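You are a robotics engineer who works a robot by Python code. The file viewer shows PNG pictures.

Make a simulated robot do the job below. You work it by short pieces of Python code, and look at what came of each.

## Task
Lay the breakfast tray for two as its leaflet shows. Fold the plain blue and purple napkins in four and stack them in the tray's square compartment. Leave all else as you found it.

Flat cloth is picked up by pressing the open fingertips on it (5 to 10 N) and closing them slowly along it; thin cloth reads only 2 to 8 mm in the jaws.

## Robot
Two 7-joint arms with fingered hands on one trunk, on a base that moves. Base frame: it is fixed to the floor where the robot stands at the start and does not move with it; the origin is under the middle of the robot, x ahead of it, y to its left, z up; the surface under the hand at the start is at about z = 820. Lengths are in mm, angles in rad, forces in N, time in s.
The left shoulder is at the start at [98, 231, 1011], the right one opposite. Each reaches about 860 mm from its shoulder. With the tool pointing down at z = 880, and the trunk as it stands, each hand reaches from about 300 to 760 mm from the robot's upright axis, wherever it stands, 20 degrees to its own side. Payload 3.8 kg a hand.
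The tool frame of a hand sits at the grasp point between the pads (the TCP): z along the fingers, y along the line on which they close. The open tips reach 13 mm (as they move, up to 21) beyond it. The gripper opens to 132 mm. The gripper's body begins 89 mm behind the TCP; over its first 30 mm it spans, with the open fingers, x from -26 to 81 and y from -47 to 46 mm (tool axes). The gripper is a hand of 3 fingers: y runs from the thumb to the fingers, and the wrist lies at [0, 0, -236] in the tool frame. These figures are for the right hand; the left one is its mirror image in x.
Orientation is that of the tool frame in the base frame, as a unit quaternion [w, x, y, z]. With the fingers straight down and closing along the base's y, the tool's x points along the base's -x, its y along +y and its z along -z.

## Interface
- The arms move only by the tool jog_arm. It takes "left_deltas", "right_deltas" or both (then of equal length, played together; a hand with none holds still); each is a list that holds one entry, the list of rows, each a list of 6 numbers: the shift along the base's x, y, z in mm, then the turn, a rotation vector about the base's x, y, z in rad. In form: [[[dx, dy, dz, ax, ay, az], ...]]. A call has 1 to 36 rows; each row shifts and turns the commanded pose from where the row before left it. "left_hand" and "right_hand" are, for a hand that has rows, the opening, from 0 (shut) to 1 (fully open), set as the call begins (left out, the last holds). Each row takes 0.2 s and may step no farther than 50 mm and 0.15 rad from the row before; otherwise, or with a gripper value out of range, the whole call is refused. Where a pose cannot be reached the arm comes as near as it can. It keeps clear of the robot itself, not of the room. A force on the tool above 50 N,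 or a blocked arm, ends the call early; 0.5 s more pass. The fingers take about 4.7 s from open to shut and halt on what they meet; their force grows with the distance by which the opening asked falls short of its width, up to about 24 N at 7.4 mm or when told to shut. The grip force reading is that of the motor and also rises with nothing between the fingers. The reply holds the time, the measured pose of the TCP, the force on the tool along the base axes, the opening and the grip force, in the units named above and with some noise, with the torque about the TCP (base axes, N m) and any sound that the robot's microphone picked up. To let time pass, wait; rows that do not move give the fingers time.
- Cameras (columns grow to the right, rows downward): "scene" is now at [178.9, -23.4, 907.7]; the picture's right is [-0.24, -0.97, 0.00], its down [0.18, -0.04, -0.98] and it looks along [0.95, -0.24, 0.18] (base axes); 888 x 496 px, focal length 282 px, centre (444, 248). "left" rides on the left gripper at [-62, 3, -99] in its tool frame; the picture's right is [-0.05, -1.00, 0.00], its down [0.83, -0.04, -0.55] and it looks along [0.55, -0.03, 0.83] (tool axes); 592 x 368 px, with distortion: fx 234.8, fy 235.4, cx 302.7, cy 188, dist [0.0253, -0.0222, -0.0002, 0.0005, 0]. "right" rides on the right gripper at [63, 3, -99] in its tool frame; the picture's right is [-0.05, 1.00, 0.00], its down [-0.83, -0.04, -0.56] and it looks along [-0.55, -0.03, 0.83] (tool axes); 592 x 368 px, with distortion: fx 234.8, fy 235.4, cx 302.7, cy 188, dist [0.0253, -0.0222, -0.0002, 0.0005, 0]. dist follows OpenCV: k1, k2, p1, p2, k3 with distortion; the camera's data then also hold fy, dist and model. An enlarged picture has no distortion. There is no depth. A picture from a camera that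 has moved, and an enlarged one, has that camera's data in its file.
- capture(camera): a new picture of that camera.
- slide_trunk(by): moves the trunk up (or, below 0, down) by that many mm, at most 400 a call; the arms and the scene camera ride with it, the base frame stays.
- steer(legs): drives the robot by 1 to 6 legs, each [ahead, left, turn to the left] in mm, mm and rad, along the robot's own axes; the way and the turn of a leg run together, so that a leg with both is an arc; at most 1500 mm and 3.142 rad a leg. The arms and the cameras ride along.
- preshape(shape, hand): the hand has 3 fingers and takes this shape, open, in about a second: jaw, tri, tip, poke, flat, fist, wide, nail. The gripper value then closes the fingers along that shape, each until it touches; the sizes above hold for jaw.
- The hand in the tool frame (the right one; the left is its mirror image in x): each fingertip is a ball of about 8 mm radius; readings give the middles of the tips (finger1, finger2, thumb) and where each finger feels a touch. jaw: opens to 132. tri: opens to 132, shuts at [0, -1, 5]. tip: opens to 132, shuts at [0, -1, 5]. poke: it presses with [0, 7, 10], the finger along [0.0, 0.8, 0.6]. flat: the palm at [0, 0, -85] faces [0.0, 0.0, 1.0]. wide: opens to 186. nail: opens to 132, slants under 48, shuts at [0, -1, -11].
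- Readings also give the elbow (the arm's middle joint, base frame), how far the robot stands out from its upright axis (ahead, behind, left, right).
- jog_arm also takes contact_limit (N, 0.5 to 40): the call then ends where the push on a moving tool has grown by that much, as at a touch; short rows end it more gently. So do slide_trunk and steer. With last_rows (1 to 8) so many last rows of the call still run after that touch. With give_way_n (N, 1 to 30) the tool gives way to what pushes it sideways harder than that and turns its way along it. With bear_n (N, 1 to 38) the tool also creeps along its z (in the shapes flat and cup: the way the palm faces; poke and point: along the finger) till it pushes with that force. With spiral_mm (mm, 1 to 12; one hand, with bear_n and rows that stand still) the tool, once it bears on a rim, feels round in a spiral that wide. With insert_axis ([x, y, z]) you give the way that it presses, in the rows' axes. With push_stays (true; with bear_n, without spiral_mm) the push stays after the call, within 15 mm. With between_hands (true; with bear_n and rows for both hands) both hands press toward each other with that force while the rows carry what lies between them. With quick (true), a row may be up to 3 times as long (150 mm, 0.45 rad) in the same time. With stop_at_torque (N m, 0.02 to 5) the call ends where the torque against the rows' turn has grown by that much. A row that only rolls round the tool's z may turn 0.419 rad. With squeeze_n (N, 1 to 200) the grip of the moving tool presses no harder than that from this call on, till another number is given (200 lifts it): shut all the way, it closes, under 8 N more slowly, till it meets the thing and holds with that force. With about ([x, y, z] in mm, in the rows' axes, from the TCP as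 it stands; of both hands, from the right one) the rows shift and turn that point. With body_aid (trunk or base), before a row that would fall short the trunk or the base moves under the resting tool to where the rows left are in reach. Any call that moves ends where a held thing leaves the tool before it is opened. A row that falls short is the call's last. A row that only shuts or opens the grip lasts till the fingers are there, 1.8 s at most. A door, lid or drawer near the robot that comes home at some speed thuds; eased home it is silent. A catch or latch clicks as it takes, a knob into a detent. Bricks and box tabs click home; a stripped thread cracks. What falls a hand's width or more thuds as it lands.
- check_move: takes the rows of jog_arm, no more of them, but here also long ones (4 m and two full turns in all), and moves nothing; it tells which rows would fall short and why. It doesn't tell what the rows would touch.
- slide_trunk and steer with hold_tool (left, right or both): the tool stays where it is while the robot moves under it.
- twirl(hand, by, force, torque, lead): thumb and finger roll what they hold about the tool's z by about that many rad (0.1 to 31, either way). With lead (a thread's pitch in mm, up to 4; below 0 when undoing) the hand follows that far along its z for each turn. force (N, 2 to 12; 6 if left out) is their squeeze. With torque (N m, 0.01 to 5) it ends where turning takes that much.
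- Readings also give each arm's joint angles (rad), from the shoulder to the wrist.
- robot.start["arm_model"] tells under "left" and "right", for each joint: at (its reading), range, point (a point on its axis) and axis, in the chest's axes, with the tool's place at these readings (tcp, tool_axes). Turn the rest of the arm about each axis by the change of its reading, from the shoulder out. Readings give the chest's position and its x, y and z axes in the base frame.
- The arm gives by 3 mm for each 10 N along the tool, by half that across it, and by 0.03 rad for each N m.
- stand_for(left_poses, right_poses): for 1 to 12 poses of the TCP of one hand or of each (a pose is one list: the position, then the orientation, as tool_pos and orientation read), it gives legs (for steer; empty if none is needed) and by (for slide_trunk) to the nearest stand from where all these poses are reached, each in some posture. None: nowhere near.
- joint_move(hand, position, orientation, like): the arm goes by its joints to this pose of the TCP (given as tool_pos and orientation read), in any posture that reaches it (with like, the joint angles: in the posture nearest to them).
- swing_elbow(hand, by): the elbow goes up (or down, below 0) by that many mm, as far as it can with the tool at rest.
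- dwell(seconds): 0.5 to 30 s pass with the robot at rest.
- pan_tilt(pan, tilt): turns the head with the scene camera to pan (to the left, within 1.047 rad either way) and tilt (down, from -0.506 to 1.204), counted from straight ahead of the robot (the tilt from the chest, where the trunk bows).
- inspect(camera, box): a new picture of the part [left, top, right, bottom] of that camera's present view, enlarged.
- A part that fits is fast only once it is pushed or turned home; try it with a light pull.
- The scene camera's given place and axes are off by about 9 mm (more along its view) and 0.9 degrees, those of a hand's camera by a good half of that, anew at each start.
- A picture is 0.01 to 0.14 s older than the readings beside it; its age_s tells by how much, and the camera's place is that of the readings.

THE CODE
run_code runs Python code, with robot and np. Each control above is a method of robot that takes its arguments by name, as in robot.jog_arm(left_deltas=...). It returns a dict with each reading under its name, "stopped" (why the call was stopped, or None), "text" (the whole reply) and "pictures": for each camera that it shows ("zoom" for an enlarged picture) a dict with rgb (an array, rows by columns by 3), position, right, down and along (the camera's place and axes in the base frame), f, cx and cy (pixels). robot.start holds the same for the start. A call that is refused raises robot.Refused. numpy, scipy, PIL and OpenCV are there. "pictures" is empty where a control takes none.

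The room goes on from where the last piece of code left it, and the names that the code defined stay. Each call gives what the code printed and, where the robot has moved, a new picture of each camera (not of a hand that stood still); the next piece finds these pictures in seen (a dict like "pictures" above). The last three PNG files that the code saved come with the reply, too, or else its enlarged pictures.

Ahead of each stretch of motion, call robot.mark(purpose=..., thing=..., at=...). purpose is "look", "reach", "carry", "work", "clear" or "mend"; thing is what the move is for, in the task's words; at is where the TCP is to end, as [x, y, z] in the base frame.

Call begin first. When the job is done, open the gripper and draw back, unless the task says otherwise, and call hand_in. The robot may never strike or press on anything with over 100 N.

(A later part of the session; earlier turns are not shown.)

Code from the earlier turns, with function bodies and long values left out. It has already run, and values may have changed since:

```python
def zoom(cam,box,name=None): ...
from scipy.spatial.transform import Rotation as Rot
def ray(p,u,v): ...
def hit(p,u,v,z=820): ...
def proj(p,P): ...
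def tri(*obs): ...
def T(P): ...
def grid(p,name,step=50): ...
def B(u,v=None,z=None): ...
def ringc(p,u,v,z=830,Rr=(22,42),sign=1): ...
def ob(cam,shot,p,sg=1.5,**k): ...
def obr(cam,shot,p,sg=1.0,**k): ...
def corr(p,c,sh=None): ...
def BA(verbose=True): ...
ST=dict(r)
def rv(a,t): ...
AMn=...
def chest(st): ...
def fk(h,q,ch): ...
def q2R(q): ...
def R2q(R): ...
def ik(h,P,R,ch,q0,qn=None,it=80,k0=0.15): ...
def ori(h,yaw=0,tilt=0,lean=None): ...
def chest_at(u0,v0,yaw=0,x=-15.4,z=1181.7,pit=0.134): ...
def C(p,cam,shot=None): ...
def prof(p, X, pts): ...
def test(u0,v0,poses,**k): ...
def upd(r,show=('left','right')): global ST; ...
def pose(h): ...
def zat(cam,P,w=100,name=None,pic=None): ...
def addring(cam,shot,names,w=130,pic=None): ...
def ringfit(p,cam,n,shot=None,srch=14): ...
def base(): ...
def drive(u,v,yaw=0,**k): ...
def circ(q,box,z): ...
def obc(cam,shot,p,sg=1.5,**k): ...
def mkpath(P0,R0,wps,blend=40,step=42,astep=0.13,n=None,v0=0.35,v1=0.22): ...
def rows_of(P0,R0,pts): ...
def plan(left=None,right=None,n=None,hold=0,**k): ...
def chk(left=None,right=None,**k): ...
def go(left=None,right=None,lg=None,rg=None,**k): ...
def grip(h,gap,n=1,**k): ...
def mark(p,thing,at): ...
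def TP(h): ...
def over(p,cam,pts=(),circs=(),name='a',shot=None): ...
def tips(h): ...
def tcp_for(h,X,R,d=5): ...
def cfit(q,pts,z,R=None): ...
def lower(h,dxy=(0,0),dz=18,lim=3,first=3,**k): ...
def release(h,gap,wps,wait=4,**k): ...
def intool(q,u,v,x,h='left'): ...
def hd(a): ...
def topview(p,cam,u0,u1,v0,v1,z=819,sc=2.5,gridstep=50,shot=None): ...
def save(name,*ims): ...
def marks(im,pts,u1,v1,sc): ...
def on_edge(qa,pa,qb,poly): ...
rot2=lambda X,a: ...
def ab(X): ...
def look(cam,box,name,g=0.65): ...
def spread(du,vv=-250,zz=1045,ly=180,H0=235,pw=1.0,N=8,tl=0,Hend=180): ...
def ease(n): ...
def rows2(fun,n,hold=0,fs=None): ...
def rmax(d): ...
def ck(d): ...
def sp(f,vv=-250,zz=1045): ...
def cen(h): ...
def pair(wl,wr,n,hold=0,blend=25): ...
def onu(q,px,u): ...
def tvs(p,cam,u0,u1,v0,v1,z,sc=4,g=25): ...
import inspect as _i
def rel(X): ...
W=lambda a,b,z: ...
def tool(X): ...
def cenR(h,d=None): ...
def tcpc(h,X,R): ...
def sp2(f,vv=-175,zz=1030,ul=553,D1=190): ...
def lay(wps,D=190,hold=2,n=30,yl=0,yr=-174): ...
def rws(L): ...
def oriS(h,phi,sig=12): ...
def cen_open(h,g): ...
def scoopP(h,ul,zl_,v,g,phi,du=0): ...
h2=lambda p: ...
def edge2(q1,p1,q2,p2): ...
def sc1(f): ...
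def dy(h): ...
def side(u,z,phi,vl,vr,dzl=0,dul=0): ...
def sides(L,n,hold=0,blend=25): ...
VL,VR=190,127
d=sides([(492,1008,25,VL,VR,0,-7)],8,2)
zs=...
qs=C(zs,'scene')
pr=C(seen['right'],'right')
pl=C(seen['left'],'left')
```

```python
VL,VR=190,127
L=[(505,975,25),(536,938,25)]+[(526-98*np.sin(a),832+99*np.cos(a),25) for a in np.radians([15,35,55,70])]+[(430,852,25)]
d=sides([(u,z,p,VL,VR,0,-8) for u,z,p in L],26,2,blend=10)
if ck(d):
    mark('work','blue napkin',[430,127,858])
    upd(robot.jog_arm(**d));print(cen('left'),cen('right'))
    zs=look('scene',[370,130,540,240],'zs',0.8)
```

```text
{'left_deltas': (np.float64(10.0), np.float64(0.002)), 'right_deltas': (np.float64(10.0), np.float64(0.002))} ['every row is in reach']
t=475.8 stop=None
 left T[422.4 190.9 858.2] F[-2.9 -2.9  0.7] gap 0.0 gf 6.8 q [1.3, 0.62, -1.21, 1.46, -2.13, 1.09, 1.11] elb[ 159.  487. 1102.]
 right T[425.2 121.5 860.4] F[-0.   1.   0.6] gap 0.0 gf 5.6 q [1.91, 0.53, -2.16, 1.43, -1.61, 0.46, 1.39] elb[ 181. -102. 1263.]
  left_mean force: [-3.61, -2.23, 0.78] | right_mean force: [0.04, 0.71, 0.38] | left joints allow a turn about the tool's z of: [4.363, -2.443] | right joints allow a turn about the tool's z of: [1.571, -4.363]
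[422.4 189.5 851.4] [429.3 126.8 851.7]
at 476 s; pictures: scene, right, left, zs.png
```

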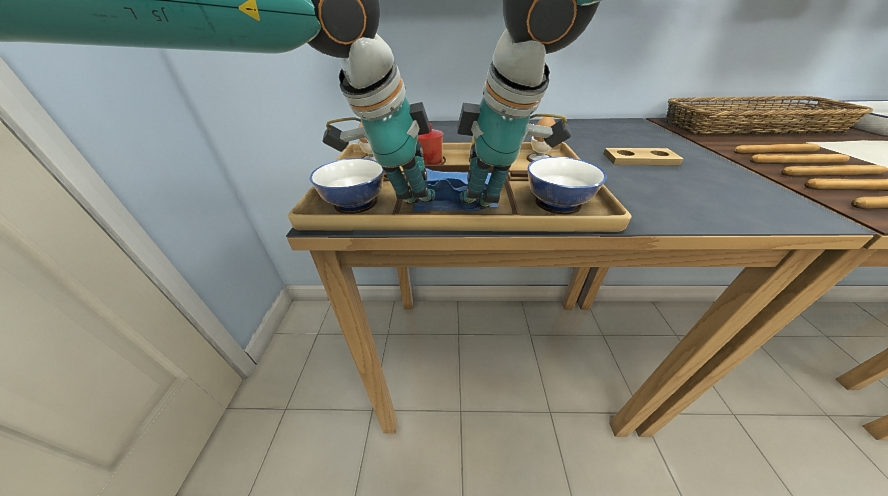

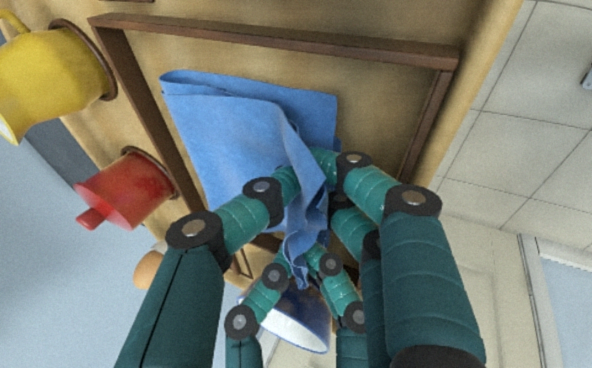

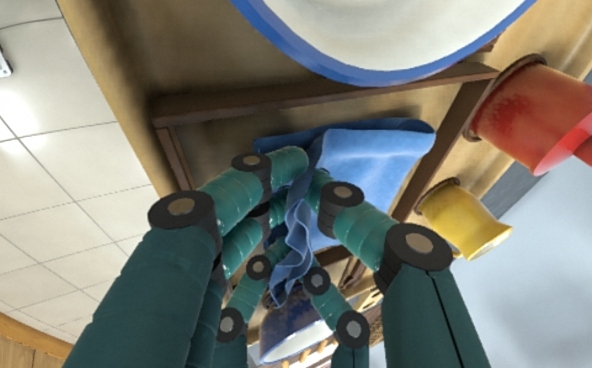

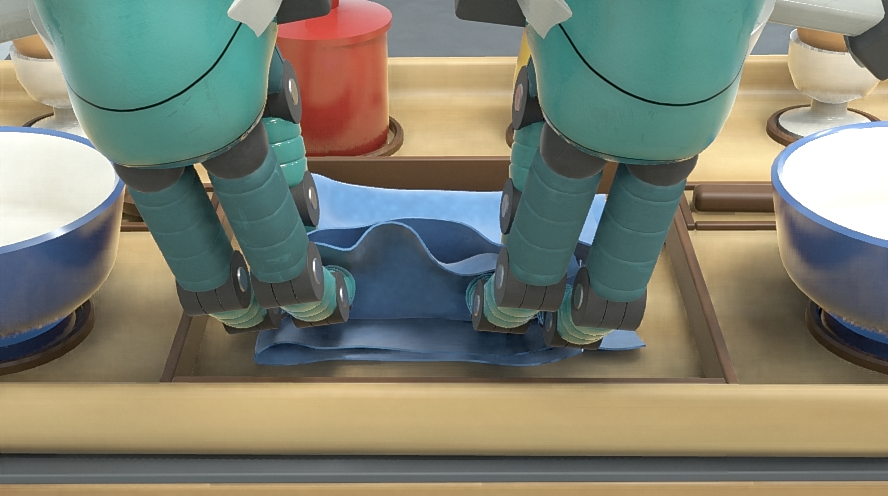

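```python
zr=look('right',[140,50,380,220],'zr',0.9);zl=look('left',[230,90,460,250],'zl',0.9)
qs=C(zs,'scene');pr=C(seen['right'],'right');pl=C(seen['left'],'left')
print('right: fold',T(hit(pr,160,78,832)),'bottom end',T(hit(pr,337,97,828)),'walls',T(hit(pr,440,60,842)),T(hit(pr,100,25,842)))
print('left: fold',T(hit(pl,436,130,834)),'bottom end',T(hit(pl,254,141,828)),'walls',T(hit(pl,165,120,842)),T(hit(pl,487,75,842)))
print('scene end',T(hit(qs,256,362,827)),T(hit(qs,646,347,829)),'fold',T(hit(qs,450,190,836)))
```

```text
right: fold [532.1  93.5 832. ] bottom end [417.4  89.9 828. ] walls [380.  66. 842.] [547.2  63.5 842. ]
left: fold [530.9 187.2 834. ] bottom end [405.6 203.3 828. ] walls [373.5 228.3 842. ] [537.6 226.  842. ]
scene end [413.6 208.9 827. ] [417.9  75.6 829. ] fold [534.2 140.2 836. ]
at 476 s; pictures: zr.png, zl.png
```

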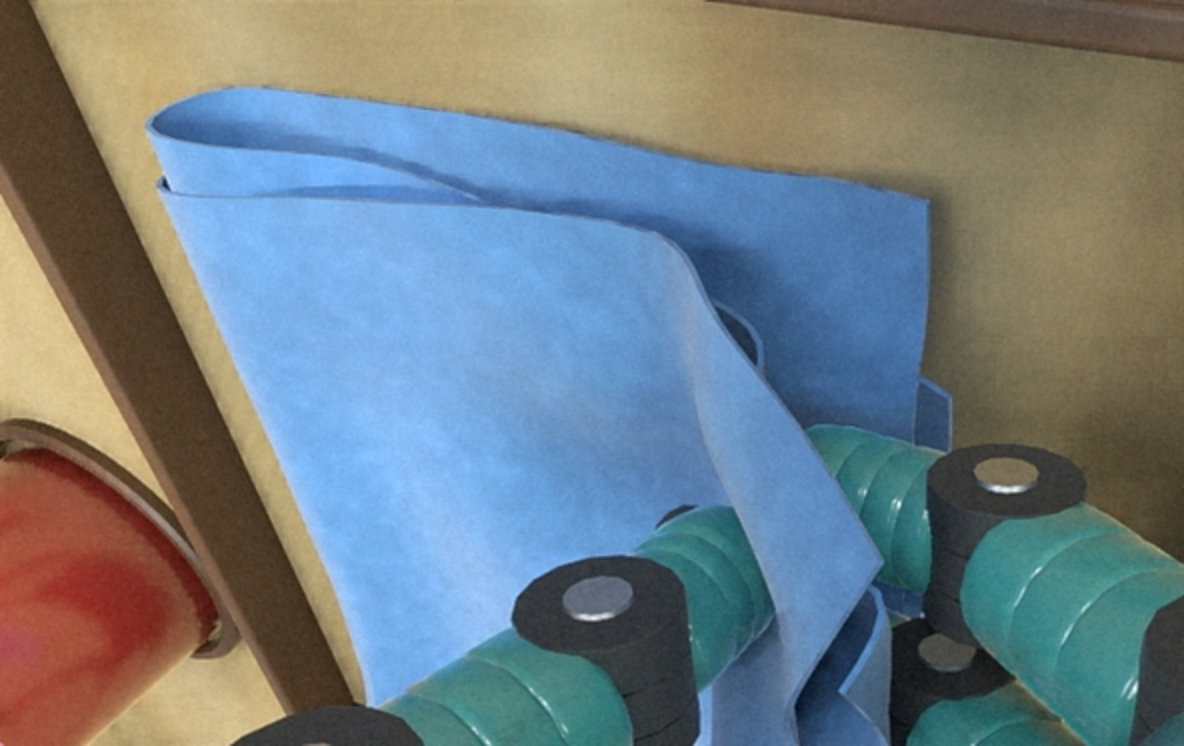

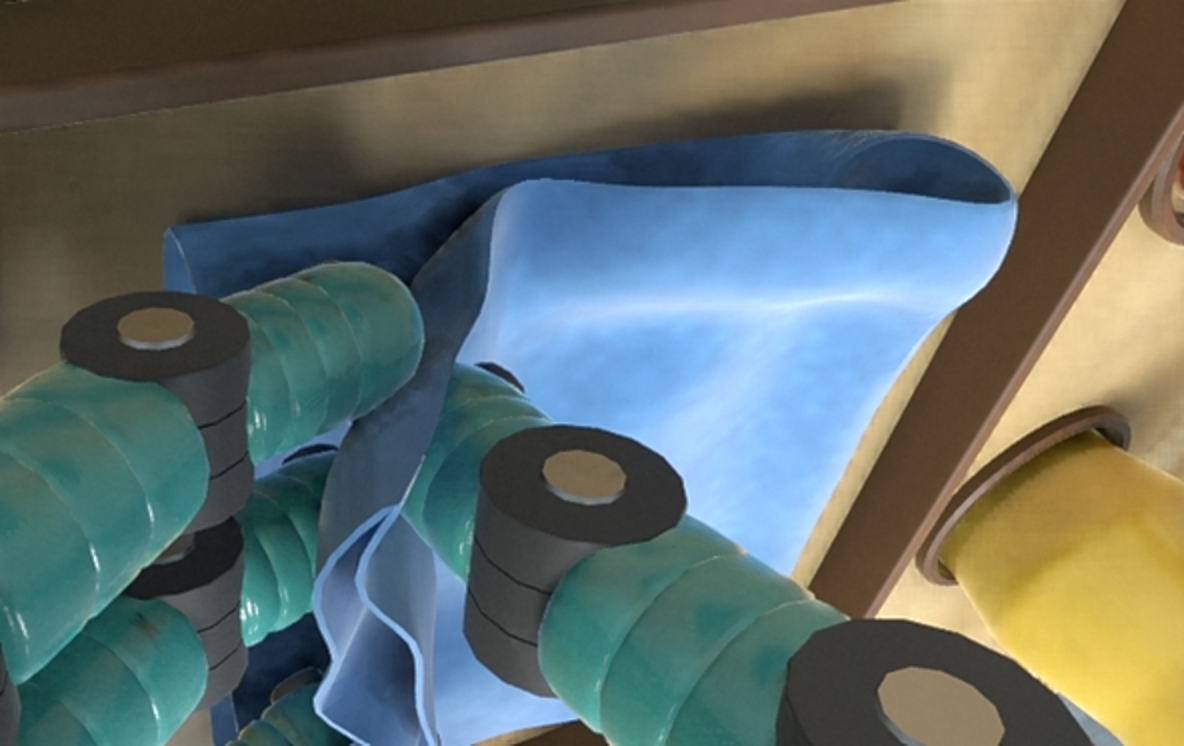

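```python
L=[(0,0,2),(0,0,2),(0,0,1),(-2,0,1),(-4,0,1),(-5,0,1),(-5,0,2),(-4,0,5),(-4,0,10),(-4,0,18),(-4,0,24),(-3,0,20),(-2,0,10)]
mark('clear','blue napkin',TP('right')+np.sum(L,0))
upd(robot.jog_arm(left_deltas=rws(L),right_deltas=rws(L),left_hand=26/132,right_hand=26/132))
zs=look('scene',[380,140,530,235],'zs',0.8)
```

```text
t=479.0 stop=None
 left T[385.2 191.1 954.8] F[-2.6 -2.1  0.8] gap 26.6 gf 0.0 q [1.41, 0.74, -1.14, 1.71, -2.03, 1.28, 1.23] elb[ 162.  511. 1153.]
 right T[388.1 120.5 957.3] F[0.1 0.  0. ] gap 27.1 gf 0.2 q [2.08, 0.7, -2.07, 1.69, -1.59, 0.61, 1.42] elb[ 156. -138. 1332.]
  left joints allow a turn about the tool's z of: [4.363, -2.443] | right joints allow a turn about the tool's z of: [1.571, -4.363]
at 479 s; pictures: scene, right, left, zs.png
```

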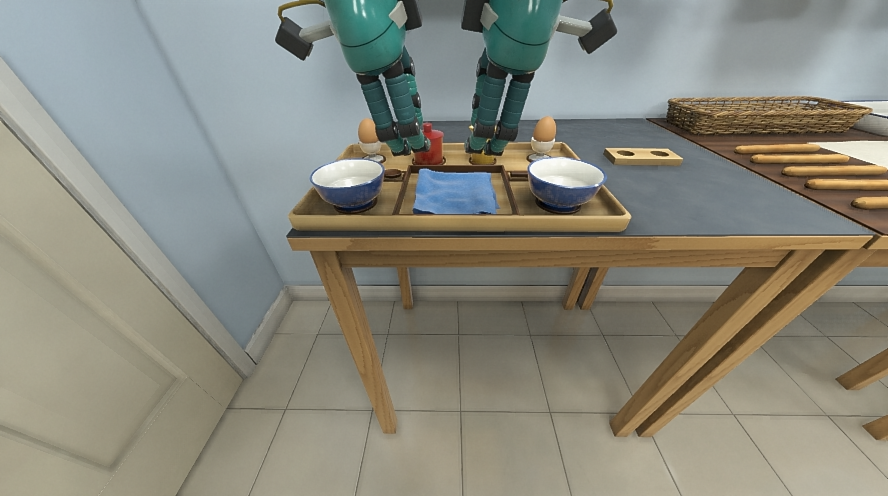

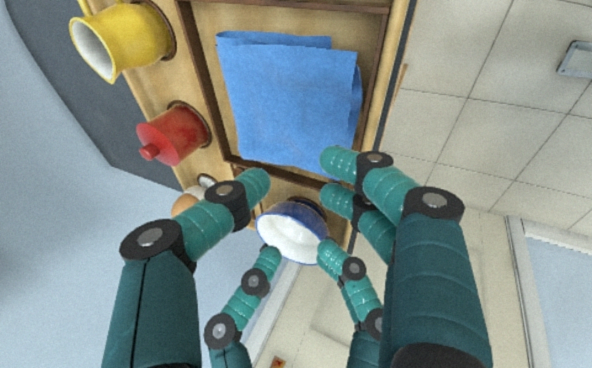

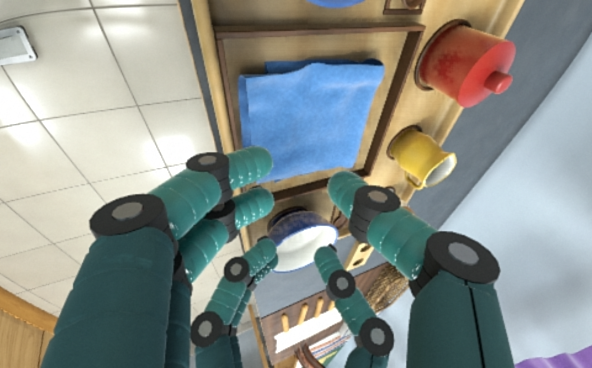

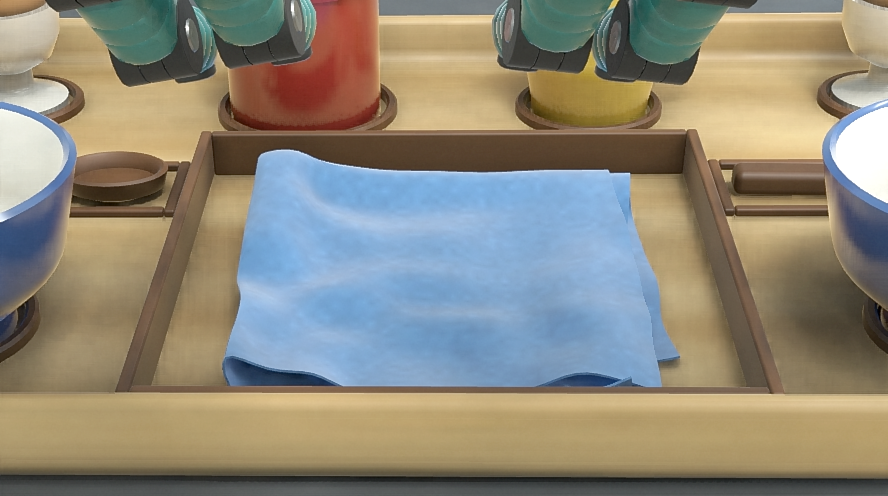

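```python
zr=look('right',[180,0,420,200],'zr',0.9)
save('tv',tvs(seen['left'],'left',350,580,30,250,830,2.5,25),tvs(seen['right'],'right',350,580,30,250,830,2.5,25))
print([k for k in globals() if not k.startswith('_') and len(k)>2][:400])
```

```text
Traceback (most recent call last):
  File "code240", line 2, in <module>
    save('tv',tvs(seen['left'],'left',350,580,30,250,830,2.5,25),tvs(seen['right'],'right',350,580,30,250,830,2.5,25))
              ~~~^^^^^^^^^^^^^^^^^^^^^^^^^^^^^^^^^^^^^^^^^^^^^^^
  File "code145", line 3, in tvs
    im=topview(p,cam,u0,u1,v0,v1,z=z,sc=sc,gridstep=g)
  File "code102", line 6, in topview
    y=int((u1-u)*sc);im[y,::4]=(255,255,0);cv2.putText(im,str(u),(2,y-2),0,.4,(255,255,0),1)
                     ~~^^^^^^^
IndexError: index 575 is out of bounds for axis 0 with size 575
at 479 s; pictures: zr.png
```

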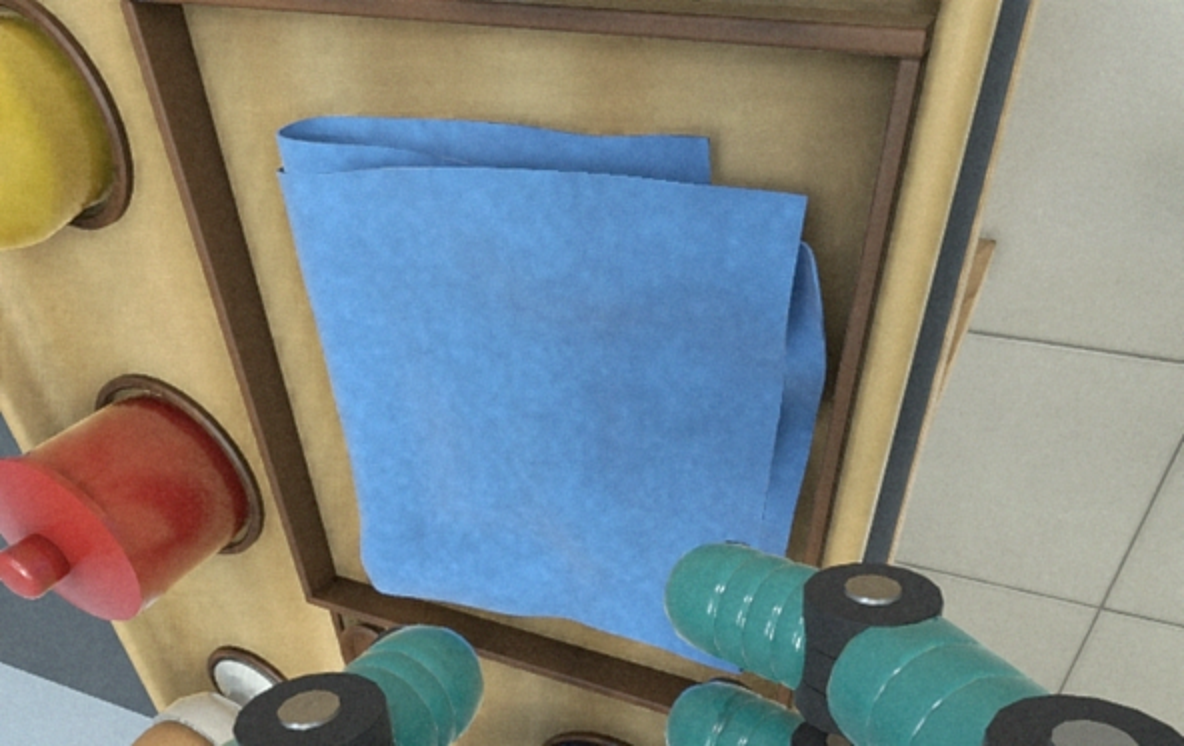

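```python
save('tv',tvs(seen['left'],'left',351,580,31,250,830,2.5,25),tvs(seen['right'],'right',351,580,31,250,830,2.5,25))
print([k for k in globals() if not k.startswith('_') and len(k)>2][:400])
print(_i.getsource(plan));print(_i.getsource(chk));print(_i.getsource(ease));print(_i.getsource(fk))
```

```text
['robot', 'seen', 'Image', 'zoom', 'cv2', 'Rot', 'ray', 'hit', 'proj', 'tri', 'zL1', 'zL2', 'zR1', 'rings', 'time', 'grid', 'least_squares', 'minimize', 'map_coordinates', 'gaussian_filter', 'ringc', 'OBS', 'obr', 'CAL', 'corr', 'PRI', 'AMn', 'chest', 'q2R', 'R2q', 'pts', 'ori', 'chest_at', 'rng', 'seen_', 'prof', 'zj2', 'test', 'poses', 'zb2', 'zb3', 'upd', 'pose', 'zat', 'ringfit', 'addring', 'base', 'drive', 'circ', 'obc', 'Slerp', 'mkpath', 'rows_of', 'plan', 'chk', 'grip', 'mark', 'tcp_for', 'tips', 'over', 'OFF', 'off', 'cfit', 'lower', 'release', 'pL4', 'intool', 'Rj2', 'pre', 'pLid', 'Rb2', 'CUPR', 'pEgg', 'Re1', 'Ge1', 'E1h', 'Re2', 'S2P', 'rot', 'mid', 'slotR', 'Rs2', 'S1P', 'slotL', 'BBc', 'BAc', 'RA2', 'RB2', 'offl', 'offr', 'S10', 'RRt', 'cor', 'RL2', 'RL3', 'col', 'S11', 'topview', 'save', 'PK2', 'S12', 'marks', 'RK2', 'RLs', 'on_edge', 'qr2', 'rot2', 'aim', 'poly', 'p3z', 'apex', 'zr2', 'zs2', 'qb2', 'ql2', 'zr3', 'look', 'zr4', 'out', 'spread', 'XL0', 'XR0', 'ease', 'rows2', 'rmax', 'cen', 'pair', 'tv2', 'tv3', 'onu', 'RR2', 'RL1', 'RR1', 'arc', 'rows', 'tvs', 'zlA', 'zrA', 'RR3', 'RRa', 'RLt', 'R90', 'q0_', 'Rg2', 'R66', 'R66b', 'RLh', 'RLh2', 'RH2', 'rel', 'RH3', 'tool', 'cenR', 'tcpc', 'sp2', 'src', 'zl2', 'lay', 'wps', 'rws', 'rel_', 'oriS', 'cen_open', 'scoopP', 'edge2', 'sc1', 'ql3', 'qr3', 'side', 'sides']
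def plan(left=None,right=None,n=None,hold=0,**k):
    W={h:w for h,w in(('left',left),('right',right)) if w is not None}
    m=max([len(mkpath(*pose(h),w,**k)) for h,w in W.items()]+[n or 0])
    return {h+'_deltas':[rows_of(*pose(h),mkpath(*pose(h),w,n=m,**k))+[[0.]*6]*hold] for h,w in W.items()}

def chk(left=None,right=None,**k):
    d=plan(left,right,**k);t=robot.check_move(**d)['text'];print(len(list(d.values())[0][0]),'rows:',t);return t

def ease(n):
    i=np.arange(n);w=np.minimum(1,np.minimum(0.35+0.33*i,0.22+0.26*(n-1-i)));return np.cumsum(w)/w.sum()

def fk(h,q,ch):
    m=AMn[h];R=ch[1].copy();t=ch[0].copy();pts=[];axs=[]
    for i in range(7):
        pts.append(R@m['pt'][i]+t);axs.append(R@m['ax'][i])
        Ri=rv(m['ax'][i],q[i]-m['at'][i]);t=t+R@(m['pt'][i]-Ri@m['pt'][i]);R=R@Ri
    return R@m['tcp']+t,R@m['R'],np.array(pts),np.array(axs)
at 479 s; pictures: tv.png
```

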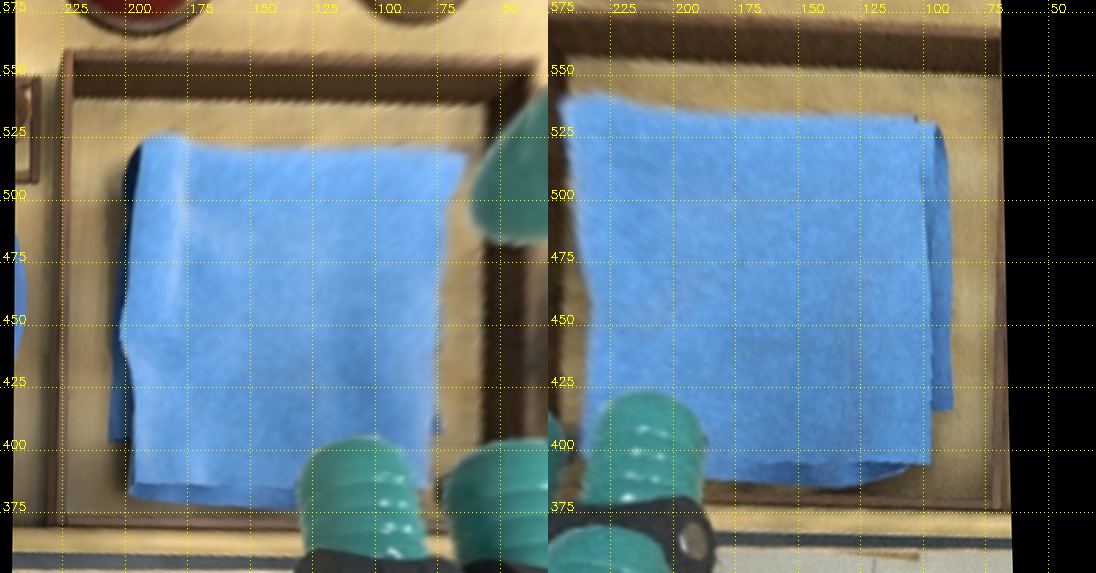

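```python
print(AMn['left']['rg'].round(2).tolist(),AMn['right']['rg'].round(2).tolist())
print(T(tips('left')),T(tips('right')))
def railP(h,u,v,z,phi,sig=0): R=oriS(h,phi,sig);return (tcp_for(h,[u,v,z],R,5),R)
for phi in(120,135):
    L=[railP('left',800,-150,1135,phi),railP('left',822,-150,1172,phi)];Rr=[railP('right',800,-342,1120,phi),railP('right',820,-342,1158,phi)]
    f=lambda w:[list(map(float,np.r_[B(p),R2q(R)])) for p,R in w]
    print(phi,robot.stand_for(left_poses=f(L),right_poses=f(Rr))['text'][:400])
```

```text
[[-1.15, 2.97], [-0.4, 2.57], [-2.57, 2.57], [0.03, 2.51], [-2.86, 2.86], [-2.01, 2.01], [-3.0, 3.0]] [[-1.15, 2.97], [-0.4, 2.57], [-2.57, 2.57], [0.03, 2.51], [-2.86, 2.86], [-2.01, 2.01], [-3.0, 3.0]]
[[366.6 201.9 937.3]
 [364.5 178.3 942.7]
 [404.1 191.  958.9]] [[376.5 114.4 938.6]
 [374.1 137.4 944. ]
 [413.8 126.  959.9]]
120 legs: [[300.0, -225.0, 0.0]]
by: -100.0
135 legs: [[300.0, -300.0, 0.0]]
by: -100.0
at 479 s; pictures: scene
```

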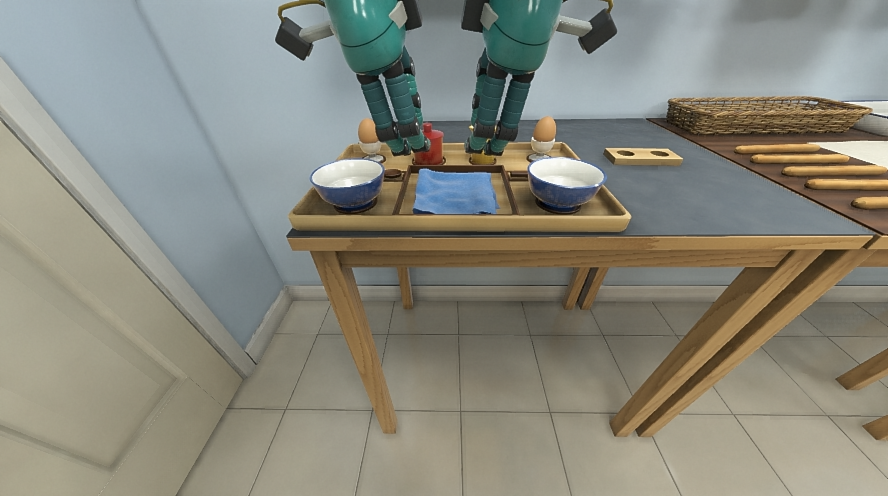

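```python
bu,bv,_=base()
def sh(w,b): return [(p+np.array([bu-b[0],bv-b[1],0]),R) for p,R in w]
for b in[(58,-250),(20,-250),(110,-250)]:
  for phi in(125,140):
    L=[railP('left',700,-170,1050,80),railP('left',800,-150,1135,phi),railP('left',835,-150,1160,phi)];Rr=[railP('right',700,-322,1040,80),railP('right',800,-342,1120,phi),railP('right',830,-342,1145,phi)]
    d=plan(sh(L,b),sh(Rr,b));t=robot.check_move(**d)['text']
    print(b,phi,len(d['left_deltas'][0]),[l[:230] for l in t.split('\n') if 'fingertips' not in l])
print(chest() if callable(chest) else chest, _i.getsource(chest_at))
```

```text
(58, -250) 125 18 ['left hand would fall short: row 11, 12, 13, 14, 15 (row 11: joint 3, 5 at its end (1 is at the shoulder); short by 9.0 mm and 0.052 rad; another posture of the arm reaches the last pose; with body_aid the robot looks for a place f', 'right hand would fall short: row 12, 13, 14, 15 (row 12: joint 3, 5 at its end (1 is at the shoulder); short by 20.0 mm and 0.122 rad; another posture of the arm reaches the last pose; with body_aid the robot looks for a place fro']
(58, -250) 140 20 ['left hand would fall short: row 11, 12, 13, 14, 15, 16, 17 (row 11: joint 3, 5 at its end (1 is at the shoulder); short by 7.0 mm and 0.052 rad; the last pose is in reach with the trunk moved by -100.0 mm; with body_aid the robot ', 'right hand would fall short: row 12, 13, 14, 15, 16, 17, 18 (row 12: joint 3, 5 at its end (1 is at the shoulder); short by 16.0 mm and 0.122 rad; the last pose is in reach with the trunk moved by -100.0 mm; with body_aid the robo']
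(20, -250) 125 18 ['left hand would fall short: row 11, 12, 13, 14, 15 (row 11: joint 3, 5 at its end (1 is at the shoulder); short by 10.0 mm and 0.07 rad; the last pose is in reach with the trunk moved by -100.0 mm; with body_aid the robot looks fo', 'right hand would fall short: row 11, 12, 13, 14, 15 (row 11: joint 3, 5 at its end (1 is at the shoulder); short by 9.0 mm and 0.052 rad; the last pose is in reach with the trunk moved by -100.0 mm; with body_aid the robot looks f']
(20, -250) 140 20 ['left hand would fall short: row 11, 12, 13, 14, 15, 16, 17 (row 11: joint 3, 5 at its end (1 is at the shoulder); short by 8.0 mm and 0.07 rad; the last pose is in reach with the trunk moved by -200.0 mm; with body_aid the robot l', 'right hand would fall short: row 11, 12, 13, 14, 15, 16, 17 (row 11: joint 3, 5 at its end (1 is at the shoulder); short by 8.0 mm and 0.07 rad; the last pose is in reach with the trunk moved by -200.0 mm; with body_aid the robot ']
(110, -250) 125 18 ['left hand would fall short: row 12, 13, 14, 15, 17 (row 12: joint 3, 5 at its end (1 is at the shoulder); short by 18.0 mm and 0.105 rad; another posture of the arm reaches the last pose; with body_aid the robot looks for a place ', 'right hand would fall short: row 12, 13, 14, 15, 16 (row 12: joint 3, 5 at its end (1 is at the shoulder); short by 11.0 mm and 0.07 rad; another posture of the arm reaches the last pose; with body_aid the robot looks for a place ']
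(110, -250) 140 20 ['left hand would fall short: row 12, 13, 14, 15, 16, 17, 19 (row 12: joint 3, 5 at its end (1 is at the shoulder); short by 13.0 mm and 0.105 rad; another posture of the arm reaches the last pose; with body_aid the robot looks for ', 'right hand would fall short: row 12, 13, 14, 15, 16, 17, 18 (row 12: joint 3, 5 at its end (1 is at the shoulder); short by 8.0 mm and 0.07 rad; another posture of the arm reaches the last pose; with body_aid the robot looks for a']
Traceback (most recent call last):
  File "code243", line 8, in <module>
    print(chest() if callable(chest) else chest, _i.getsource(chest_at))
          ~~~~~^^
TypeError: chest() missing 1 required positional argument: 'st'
at 479 s; pictures: scene
```

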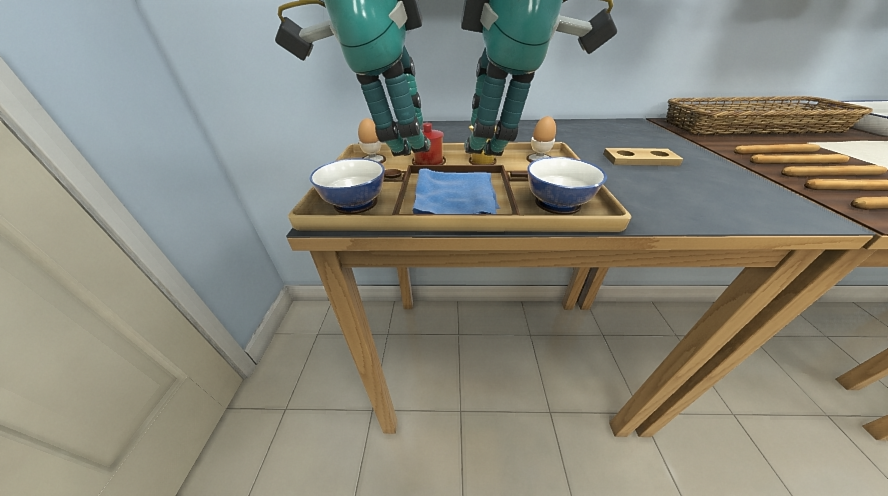

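```python
ch0=chest(ST)
def ch_for(b,dz=0): return (ch0[0]+B([b[0]-bu,b[1]-bv,dz]),ch0[1])
rs=np.random.RandomState(0)
for b,dz in[((58,-250),0),((110,-250),0),((58,-250),-100),((110,-250),-100)]:
  for phi in(125,135):
    for h,w in(('left',railP('left',826,-150,1168,phi)),('right',railP('right',822,-342,1155,phi))):
        S=[]
        for q0 in([1,.6,-1,1.2,1.4,1.2,-2],[1,.6,-1,1.2,-1.7,-1.2,1.1],[0.6,.3,-.3,1.4,0,-1,0]):
            q,ep,er,pts=ik(h,B(w[0]),w[1],ch_for(b,dz),q0)
            S.append((np.round(q,1).tolist(),round(ep),T(pts[3]).round().tolist()))
        print(b,dz,phi,h);[print('    ',s) for s in S]
```

```text
(58, -250) 0 125 left
     ([1.9, 0.3, -2.5, 1.0, 2.8, 1.4, -3.0], 68, [400.0, -59.0, 1232.0])
     ([1.2, 0.4, -0.9, 0.9, -1.4, -0.9, -0.9], 0, [375.0, 10.0, 1062.0])
     ([1.4, 0.4, -1.3, 0.9, -1.1, -1.1, -0.8], 0, [389.0, 19.0, 1101.0])
(58, -250) 0 125 right
     ([1.9, 0.3, -2.5, 1.0, 2.8, 1.4, -3.0], 66, [401.0, -438.0, 1216.0])
     ([1.2, 0.3, -0.9, 0.8, -1.5, -0.9, -0.9], 0, [372.0, -504.0, 1053.0])
     ([1.3, 0.4, -1.3, 0.9, -1.1, -1.1, -0.8], 0, [386.0, -512.0, 1089.0])
(58, -250) 0 135 left
     ([1.3, -0.0, 0.2, 0.4, 0.1, 0.9, -3.0], 0, [368.0, -84.0, 1063.0])
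     ([1.3, 0.2, -1.0, 0.4, -1.7, -1.1, -0.5], 0, [381.0, -55.0, 1080.0])
     ([1.4, 0.2, -1.3, 0.4, -1.3, -1.2, -0.5], 0, [385.0, -53.0, 1091.0])
(58, -250) 0 135 right
     ([1.4, 0.0, -0.7, 0.1, 1.2, 1.1, -3.0], 2, [375.0, -404.0, 1089.0])
     ([1.4, 0.1, -1.0, 0.2, -1.7, -1.1, -0.4], 1, [375.0, -414.0, 1082.0])
     ([1.4, 0.1, -1.3, 0.2, -1.4, -1.2, -0.4], 1, [375.0, -415.0, 1083.0])
(110, -250) 0 125 left
     ([2.0, 0.3, -2.5, 1.4, 2.8, 1.6, -3.0], 87, [445.0, -59.0, 1278.0])
     ([1.1, 0.5, -0.9, 1.2, -1.3, -1.0, -1.1], 0, [408.0, 54.0, 1036.0])
     ([1.3, 0.6, -1.2, 1.3, -1.0, -1.2, -1.0], 0, [430.0, 67.0, 1093.0])
(110, -250) 0 125 right
     ([2.0, 0.3, -2.5, 1.3, 2.8, 1.6, -3.0], 85, [448.0, -439.0, 1261.0])
     ([1.1, 0.4, -0.9, 1.2, -1.3, -1.0, -1.1], 0, [404.0, -549.0, 1026.0])
     ([1.3, 0.5, -1.3, 1.2, -1.1, -1.2, -1.0], 0, [428.0, -562.0, 1081.0])
(110, -250) 0 135 left
     ([1.1, -0.4, 0.8, 1.0, -0.8, 0.7, -3.0], 0, [354.0, -160.0, 1007.0])
     ([1.1, 0.4, -0.9, 1.0, -1.6, -1.1, -0.8], 0, [413.0, 25.0, 1036.0])
     ([1.3, 0.5, -1.3, 1.0, -1.3, -1.3, -0.8], 0, [432.0, 35.0, 1080.0])
(110, -250) 0 135 right
     ([1.1, -0.4, 0.9, 0.9, -0.9, 0.8, -3.0], 13, [356.0, -344.0, 1009.0])
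     ([1.1, 0.3, -0.9, 0.9, -1.6, -1.1, -0.8], 0, [410.0, -517.0, 1028.0])
     ([1.3, 0.4, -1.3, 1.0, -1.3, -1.3, -0.8], 0, [429.0, -526.0, 1068.0])
(58, -250) -100 125 left
     ([2.1, 0.4, -2.5, 1.2, 2.8, 1.3, -3.0], 93, [382.0, -57.0, 1216.0])
     ([1.3, 0.5, -0.9, 1.1, -1.2, -0.8, -1.1], 0, [389.0, 31.0, 1007.0])
     ([1.5, 0.5, -1.2, 1.1, -0.9, -1.0, -1.0], 0, [397.0, 41.0, 1054.0])
(58, -250) -100 125 right
     ([2.1, 0.3, -2.5, 1.2, 2.8, 1.4, -3.0], 91, [385.0, -441.0, 1205.0])
     ([1.3, 0.4, -0.9, 1.0, -1.2, -0.9, -1.1], 0, [386.0, -529.0, 994.0])
     ([1.5, 0.5, -1.2, 1.1, -0.9, -1.0, -1.0], 0, [397.0, -539.0, 1042.0])
(58, -250) -100 135 left
     ([2.0, 0.3, -2.5, 0.9, 2.8, 1.4, -3.0], 54, [398.0, -60.0, 1153.0])
     ([1.4, 0.4, -0.9, 0.8, -1.5, -0.9, -0.8], 0, [392.0, -4.0, 1006.0])
     ([1.5, 0.4, -1.3, 0.8, -1.2, -1.1, -0.7], 0, [400.0, 4.0, 1041.0])
(58, -250) -100 135 right
     ([1.2, 0.2, -0.3, 0.7, 1.0, 0.7, -3.0], 1, [374.0, -459.0, 961.0])
     ([1.3, 0.3, -0.9, 0.8, -1.5, -1.0, -0.8], 0, [390.0, -492.0, 997.0])
     ([1.5, 0.4, -1.3, 0.8, -1.2, -1.1, -0.7], 0, [398.0, -499.0, 1030.0])
(110, -250) -100 125 left
     ([2.3, 0.4, -2.5, 1.5, 2.8, 1.5, -3.0], 116, [414.0, -56.0, 1261.0])
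     ([1.3, 0.6, -0.9, 1.4, -1.0, -1.0, -1.3], 0, [428.0, 71.0, 992.0])
     ([1.4, 0.7, -1.2, 1.4, -0.8, -1.1, -1.2], 0, [439.0, 82.0, 1049.0])
(110, -250) -100 125 right
     ([2.2, 0.4, -2.5, 1.5, 2.8, 1.5, -3.0], 112, [420.0, -441.0, 1248.0])
     ([1.2, 0.5, -0.9, 1.4, -1.1, -1.0, -1.3], 0, [425.0, -568.0, 977.0])
     ([1.4, 0.6, -1.2, 1.4, -0.9, -1.2, -1.2], 0, [438.0, -580.0, 1037.0])
(110, -250) -100 135 left
     ([2.1, 0.4, -2.5, 1.3, 2.8, 1.6, -3.0], 81, [436.0, -58.0, 1211.0])
     ([1.2, 0.5, -0.8, 1.2, -1.4, -1.0, -1.1], 0, [428.0, 46.0, 976.0])
     ([1.4, 0.6, -1.2, 1.2, -1.1, -1.2, -1.0], 0, [442.0, 60.0, 1035.0])
(110, -250) -100 135 right
     ([2.1, 0.3, -2.5, 1.3, 2.8, 1.7, -3.0], 79, [440.0, -439.0, 1196.0])
     ([1.2, 0.4, -0.9, 1.2, -1.4, -1.0, -1.0], 0, [425.0, -542.0, 965.0])
     ([1.4, 0.6, -1.2, 1.2, -1.1, -1.2, -1.0], 0, [442.0, -555.0, 1022.0])
at 479 s; pictures: none, as the robot has not moved
```

```python
mark('look','purple napkin',TP('right'))
upd(robot.pan_tilt(pan=0,tilt=0.15),show=[])
ps=robot.capture(camera='scene')['pictures']['scene']
print(proj(C(ps,'scene'),B([[828,-130,1157],[817,-360,1140],[828,-133,1280],[828,-382,1280]])))
zA=zat('scene',B([828,-255,1200]),200,'zA')
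zA2=zat('scene',B([828,-140,1175]),70,'zA2')
```

```text
t=480.3 stop=None
Traceback (most recent call last):
  File "code245", line 4, in <module>
    print(proj(C(ps,'scene'),B([[828,-130,1157],[817,-360,1140],[828,-133,1280],[828,-382,1280]])))
                             ~^^^^^^^^^^^^^^^^^^^^^^^^^^^^^^^^^^^^^^^^^^^^^^^^^^^^^^^^^^^^^^^^^^^
  File "code14", line 4, in B
    if v is None: u,v,z=u
                  ^^^^^
ValueError: too many values to unpack (expected 3)
at 480 s; pictures: scene
```

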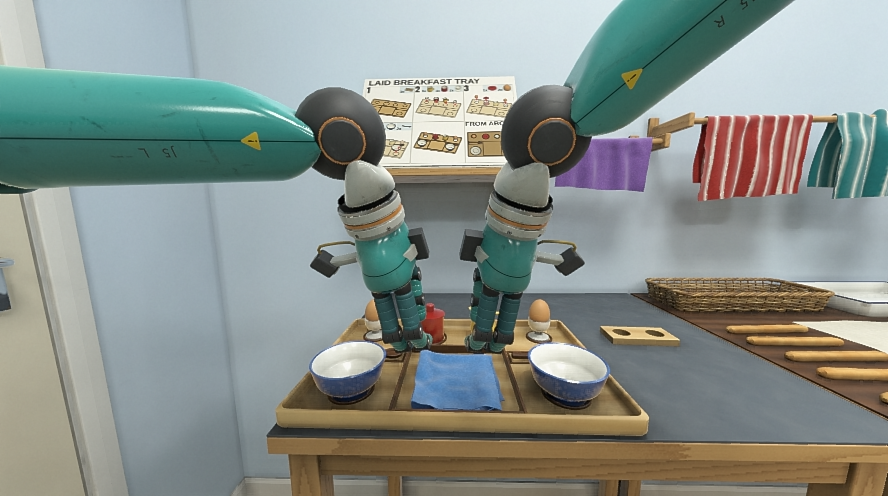

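```python
zA=look('scene',[535,125,675,205],'zA',0.8)
mark('reach','purple napkin',[448,-287,957])
drive(-100,-250)
ps=robot.capture(camera='scene')['pictures']['scene']
zB=zat('scene',B([828,-255,1200]),180,'zB')
```

```text
t=484.5 stop=None
 left T[ 443.9 -215.8  955.3] F[-2.7 -1.7  0.6] gap 26.6 gf 0.0 q [1.41, 0.74, -1.14, 1.71, -2.03, 1.28, 1.23] elb[ 221.  104. 1153.]
 right T[ 446.7 -285.9  957.8] F[ 0.  -0.2  0.2] gap 27.1 gf 0.0 q [2.08, 0.7, -2.07, 1.69, -1.59, 0.61, 1.42] elb[ 214. -544. 1332.]
base [-102.18, -247.543, -0.003]
at 485 s; pictures: scene, right, left, zA.png, zB.png
```

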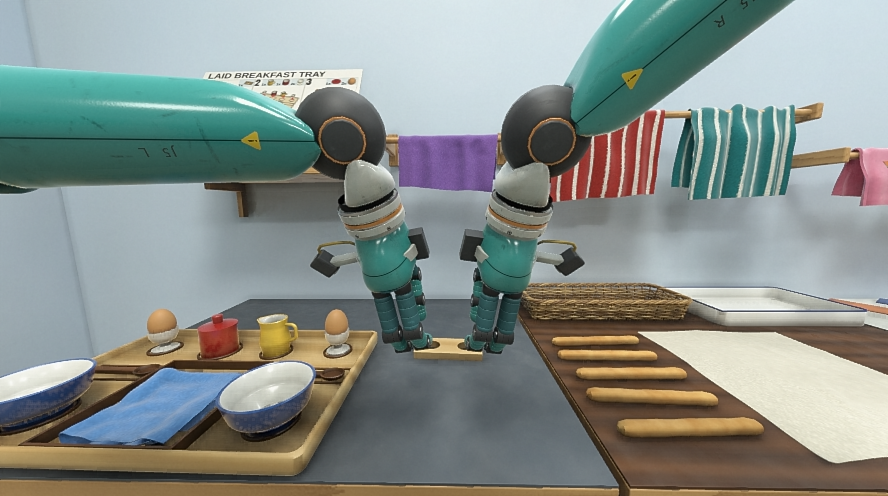

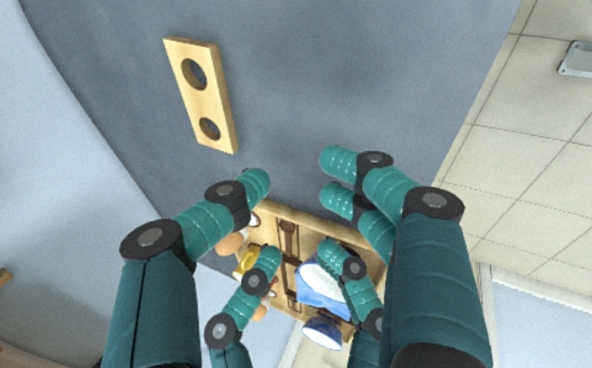

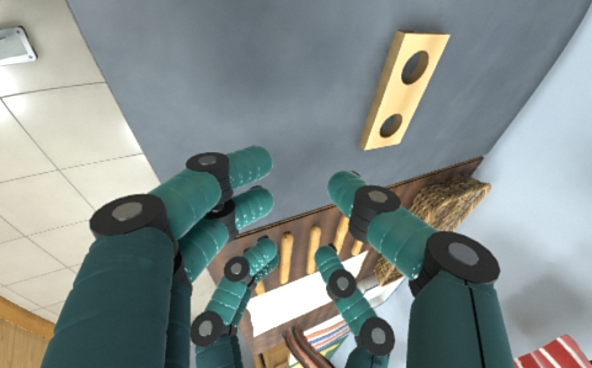

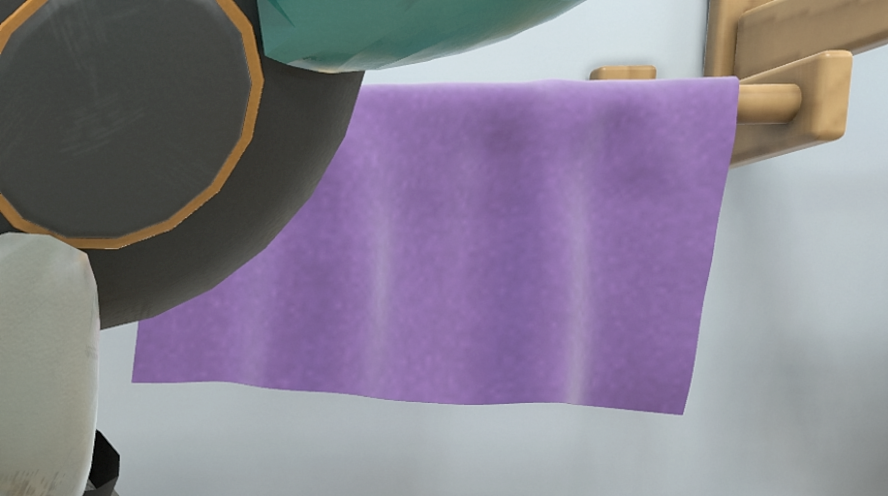

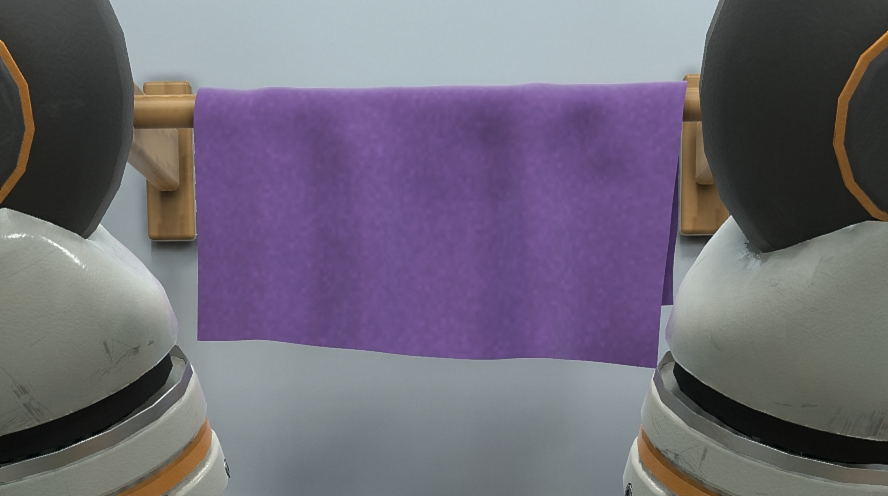

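```python
qA=C(zA,'scene');qB=C(zB,'scene')
for nm,a,b in[('BL',(132,382),(198,341)),('BR',(683,414),(657,368)),('TR',(738,78),(686,82))]:
    X,e=tri((qA,*a),(qB,*b));print(nm,T(X),e)
Rz180=rv(np.array([0,0,1.]),np.pi)
def railP(h,u,v,z,phi,sig=0):
    R=oriS(h,phi,sig)
    if h=='left': R=R@Rz180
    return (tcp_for(h,[u,v,z],R,5),R)
bu,bv,_=base();Dl=110-bu;ch0=chest(ST);QT={}
for h,w,q0 in(('right',railP('right',778-Dl,-342,1095,130),[1.1,.5,-1,1.4,-1.3,-1,-1]),('left',railP('left',785-Dl,-150,1108,130),[1.1,.5,-1,1.4,-1.3,-1,2.1])):
    q,ep,er,pts=ik(h,B(w[0]),w[1],ch0,q0);QT[h]=(q,w);print(h,q.round(2),ep)
    qa=np.array(ST[h+'_joint angles'])
    for f in np.linspace(0,1,9):
        p,R,pts,ax=fk(h,qa+(q-qa)*f,ch0);cam=p+R@np.array([85*(1 if h=='right' else -1),0,-99])
        print('  ',T(p).round(),'wr',T(pts[5]).round(),'elb',T(pts[3]).round(),'cam',T(cam).round())
```

```text
BL [ 821.4 -128.3 1155.7] [0.0, 0.0]
BR [ 815.  -359.8 1139.4] [0.1, 0.1]
TR [ 818.4 -372.5 1277.2] [0.0, 0.0]
right [ 1.   0.4 -1.1  1.2 -1.5 -1.2 -1. ] 3.913656002333861e-05
   [ 447. -286.  958.] wr [ 350. -334. 1168.] elb [ 213. -543. 1332.] cam [ 413. -389. 1030.]
   [ 439. -199.  955.] wr [ 355. -317. 1142.] elb [ 228. -542. 1292.] cam [ 437. -320. 1003.]
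   [ 435. -130.  976.] wr [ 360. -304. 1117.] elb [ 237. -542. 1250.] cam [ 457. -257.  997.]
   [ 442.  -87. 1014.] wr [ 365. -296. 1092.] elb [ 241. -543. 1207.] cam [ 477. -213. 1011.]
   [ 461.  -76. 1058.] wr [ 370. -294. 1067.] elb [ 239. -545. 1164.] cam [ 497. -200. 1037.]
   [ 492. -100. 1097.] wr [ 375. -298. 1039.] elb [ 231. -547. 1121.] cam [ 517. -223. 1060.]
   [ 526. -158. 1119.] wr [ 379. -308. 1009.] elb [ 218. -549. 1079.] cam [ 526. -278. 1069.]
   [ 552. -243. 1116.] wr [ 381. -324.  974.] elb [ 200. -552. 1040.] cam [ 517. -353. 1056.]
   [ 560. -345. 1086.] wr [ 379. -345.  934.] elb [ 176. -554. 1003.] cam [ 484. -430. 1023.]
left [ 1.   0.5 -1.   1.2 -1.4 -1.2  2.2] 2.6524411495012725e-05
   [ 443. -216.  956.] wr [ 347. -166. 1166.] elb [ 221.  105. 1154.] cam [ 411. -112. 1027.]
   [ 449. -282.  958.] wr [ 359. -166. 1143.] elb [ 220.   99. 1135.] cam [ 413. -161.  990.]
   [ 460. -332.  979.] wr [ 370. -165. 1119.] elb [ 218.   93. 1117.] cam [ 413. -211.  970.]
   [ 477. -362. 1013.] wr [ 378. -163. 1093.] elb [ 215.   88. 1098.] cam [ 418. -255.  967.]
   [ 502. -366. 1051.] wr [ 385. -161. 1067.] elb [ 211.   81. 1080.] cam [ 428. -289.  977.]
   [ 531. -343. 1085.] wr [ 390. -159. 1039.] elb [ 205.   75. 1062.] cam [ 444. -305.  996.]
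   [ 557. -295. 1108.] wr [ 392. -156. 1010.] elb [ 198.   69. 1044.] cam [ 464. -301. 1016.]
   [ 573. -228. 1114.] wr [ 392. -153.  980.] elb [ 191.   63. 1027.] cam [ 483. -276. 1032.]
   [ 571. -150. 1102.] wr [ 390. -150.  950.] elb [ 182.   56. 1011.] cam [ 495. -235. 1038.]
at 485 s; pictures: none, as the robot has not moved
```

```python
def jpath(f,dl=(0,.3,0.1,-.2,0,0,0)):
    o={}
    for h in('left','right'):
        qa=QA[h];q=qa+(QT[h][0]-qa)*f+np.sin(np.pi*f)**1.0*np.array(dl)
        p,R,pts,ax=fk(h,q,ch0)
        p0,R0,_,_=fk(h,qa,ch0);P0,Rm=P0s[h]
        o[h]=(T(p+(P0-p0)*(1-f)),rv_(Rm@R0.T,1-f)@R,q,pts)
    return o
def rv_(R,s): return Rot.from_rotvec(Rot.from_matrix(R).as_rotvec()*s).as_matrix()
QA={h:np.array(ST[h+'_joint angles']) for h in QT};P0s={h:pose(h) for h in QT}
for dl in[(0,.3,0.1,-.2,0,0,0),(0,.35,0.3,-.1,0,0,0)]:
    for f in np.linspace(0,1,9):
        o=jpath(f,dl);print('  ',[(o[h][0].round().tolist(),T(o[h][3][5]).round().tolist()) for h in o])
    d=rows2(lambda f:{h:v[:2] for h,v in jpath(f,dl).items()},34,1);ck(d)
```

```text
[([444.0, -216.0, 955.0], [347.0, -166.0, 1166.0]), ([447.0, -286.0, 958.0], [350.0, -334.0, 1168.0])]
   [([511.0, -197.0, 980.0], [394.0, -103.0, 1162.0]), ([508.0, -250.0, 1009.0], [390.0, -365.0, 1179.0])]
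   [([576.0, -162.0, 1018.0], [425.0, -41.0, 1155.0]), ([570.0, -257.0, 1073.0], [424.0, -408.0, 1181.0])]
   [([624.0, -123.0, 1061.0], [443.0, 7.0, 1140.0]), ([615.0, -288.0, 1127.0], [446.0, -448.0, 1169.0])]
   [([650.0, -97.0, 1098.0], [451.0, 30.0, 1114.0]), ([638.0, -320.0, 1160.0], [458.0, -471.0, 1140.0])]
   [([655.0, -91.0, 1121.0], [452.0, 22.0, 1078.0]), ([640.0, -338.0, 1168.0], [458.0, -470.0, 1095.0])]
   [([642.0, -105.0, 1129.0], [445.0, -16.0, 1033.0]), ([625.0, -341.0, 1155.0], [445.0, -443.0, 1039.0])]
   [([612.0, -129.0, 1122.0], [425.0, -77.0, 988.0]), ([597.0, -340.0, 1126.0], [418.0, -398.0, 983.0])]
   [([571.0, -150.0, 1102.0], [390.0, -150.0, 950.0]), ([560.0, -345.0, 1086.0], [379.0, -345.0, 934.0])]
{'left_deltas': (np.float64(21.0), np.float64(0.108)), 'right_deltas': (np.float64(23.0), np.float64(0.091))} ['every row is in reach']
   [([444.0, -216.0, 955.0], [347.0, -166.0, 1166.0]), ([447.0, -286.0, 958.0], [350.0, -334.0, 1168.0])]
   [([514.0, -204.0, 1020.0], [388.0, -98.0, 1191.0]), ([495.0, -224.0, 1039.0], [380.0, -355.0, 1199.0])]
   [([575.0, -168.0, 1101.0], [413.0, -32.0, 1208.0]), ([548.0, -222.0, 1140.0], [408.0, -394.0, 1223.0])]
   [([615.0, -123.0, 1175.0], [428.0, 18.0, 1209.0]), ([588.0, -261.0, 1225.0], [429.0, -436.0, 1227.0])]
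   [([635.0, -86.0, 1222.0], [439.0, 42.0, 1190.0]), ([611.0, -309.0, 1270.0], [444.0, -464.0, 1206.0])]
   [([640.0, -71.0, 1234.0], [447.0, 35.0, 1147.0]), ([619.0, -345.0, 1270.0], [451.0, -469.0, 1158.0])]
   [([633.0, -80.0, 1210.0], [447.0, -4.0, 1085.0]), ([615.0, -360.0, 1230.0], [447.0, -447.0, 1089.0])]
   [([611.0, -110.0, 1161.0], [429.0, -70.0, 1015.0]), ([596.0, -357.0, 1163.0], [423.0, -403.0, 1009.0])]
   [([571.0, -150.0, 1102.0], [390.0, -150.0, 950.0]), ([560.0, -345.0, 1086.0], [379.0, -345.0, 934.0])]
{'left_deltas': (np.float64(28.0), np.float64(0.121)), 'right_deltas': (np.float64(30.0), np.float64(0.11))} ['every row is in reach']
at 485 s; pictures: scene
```

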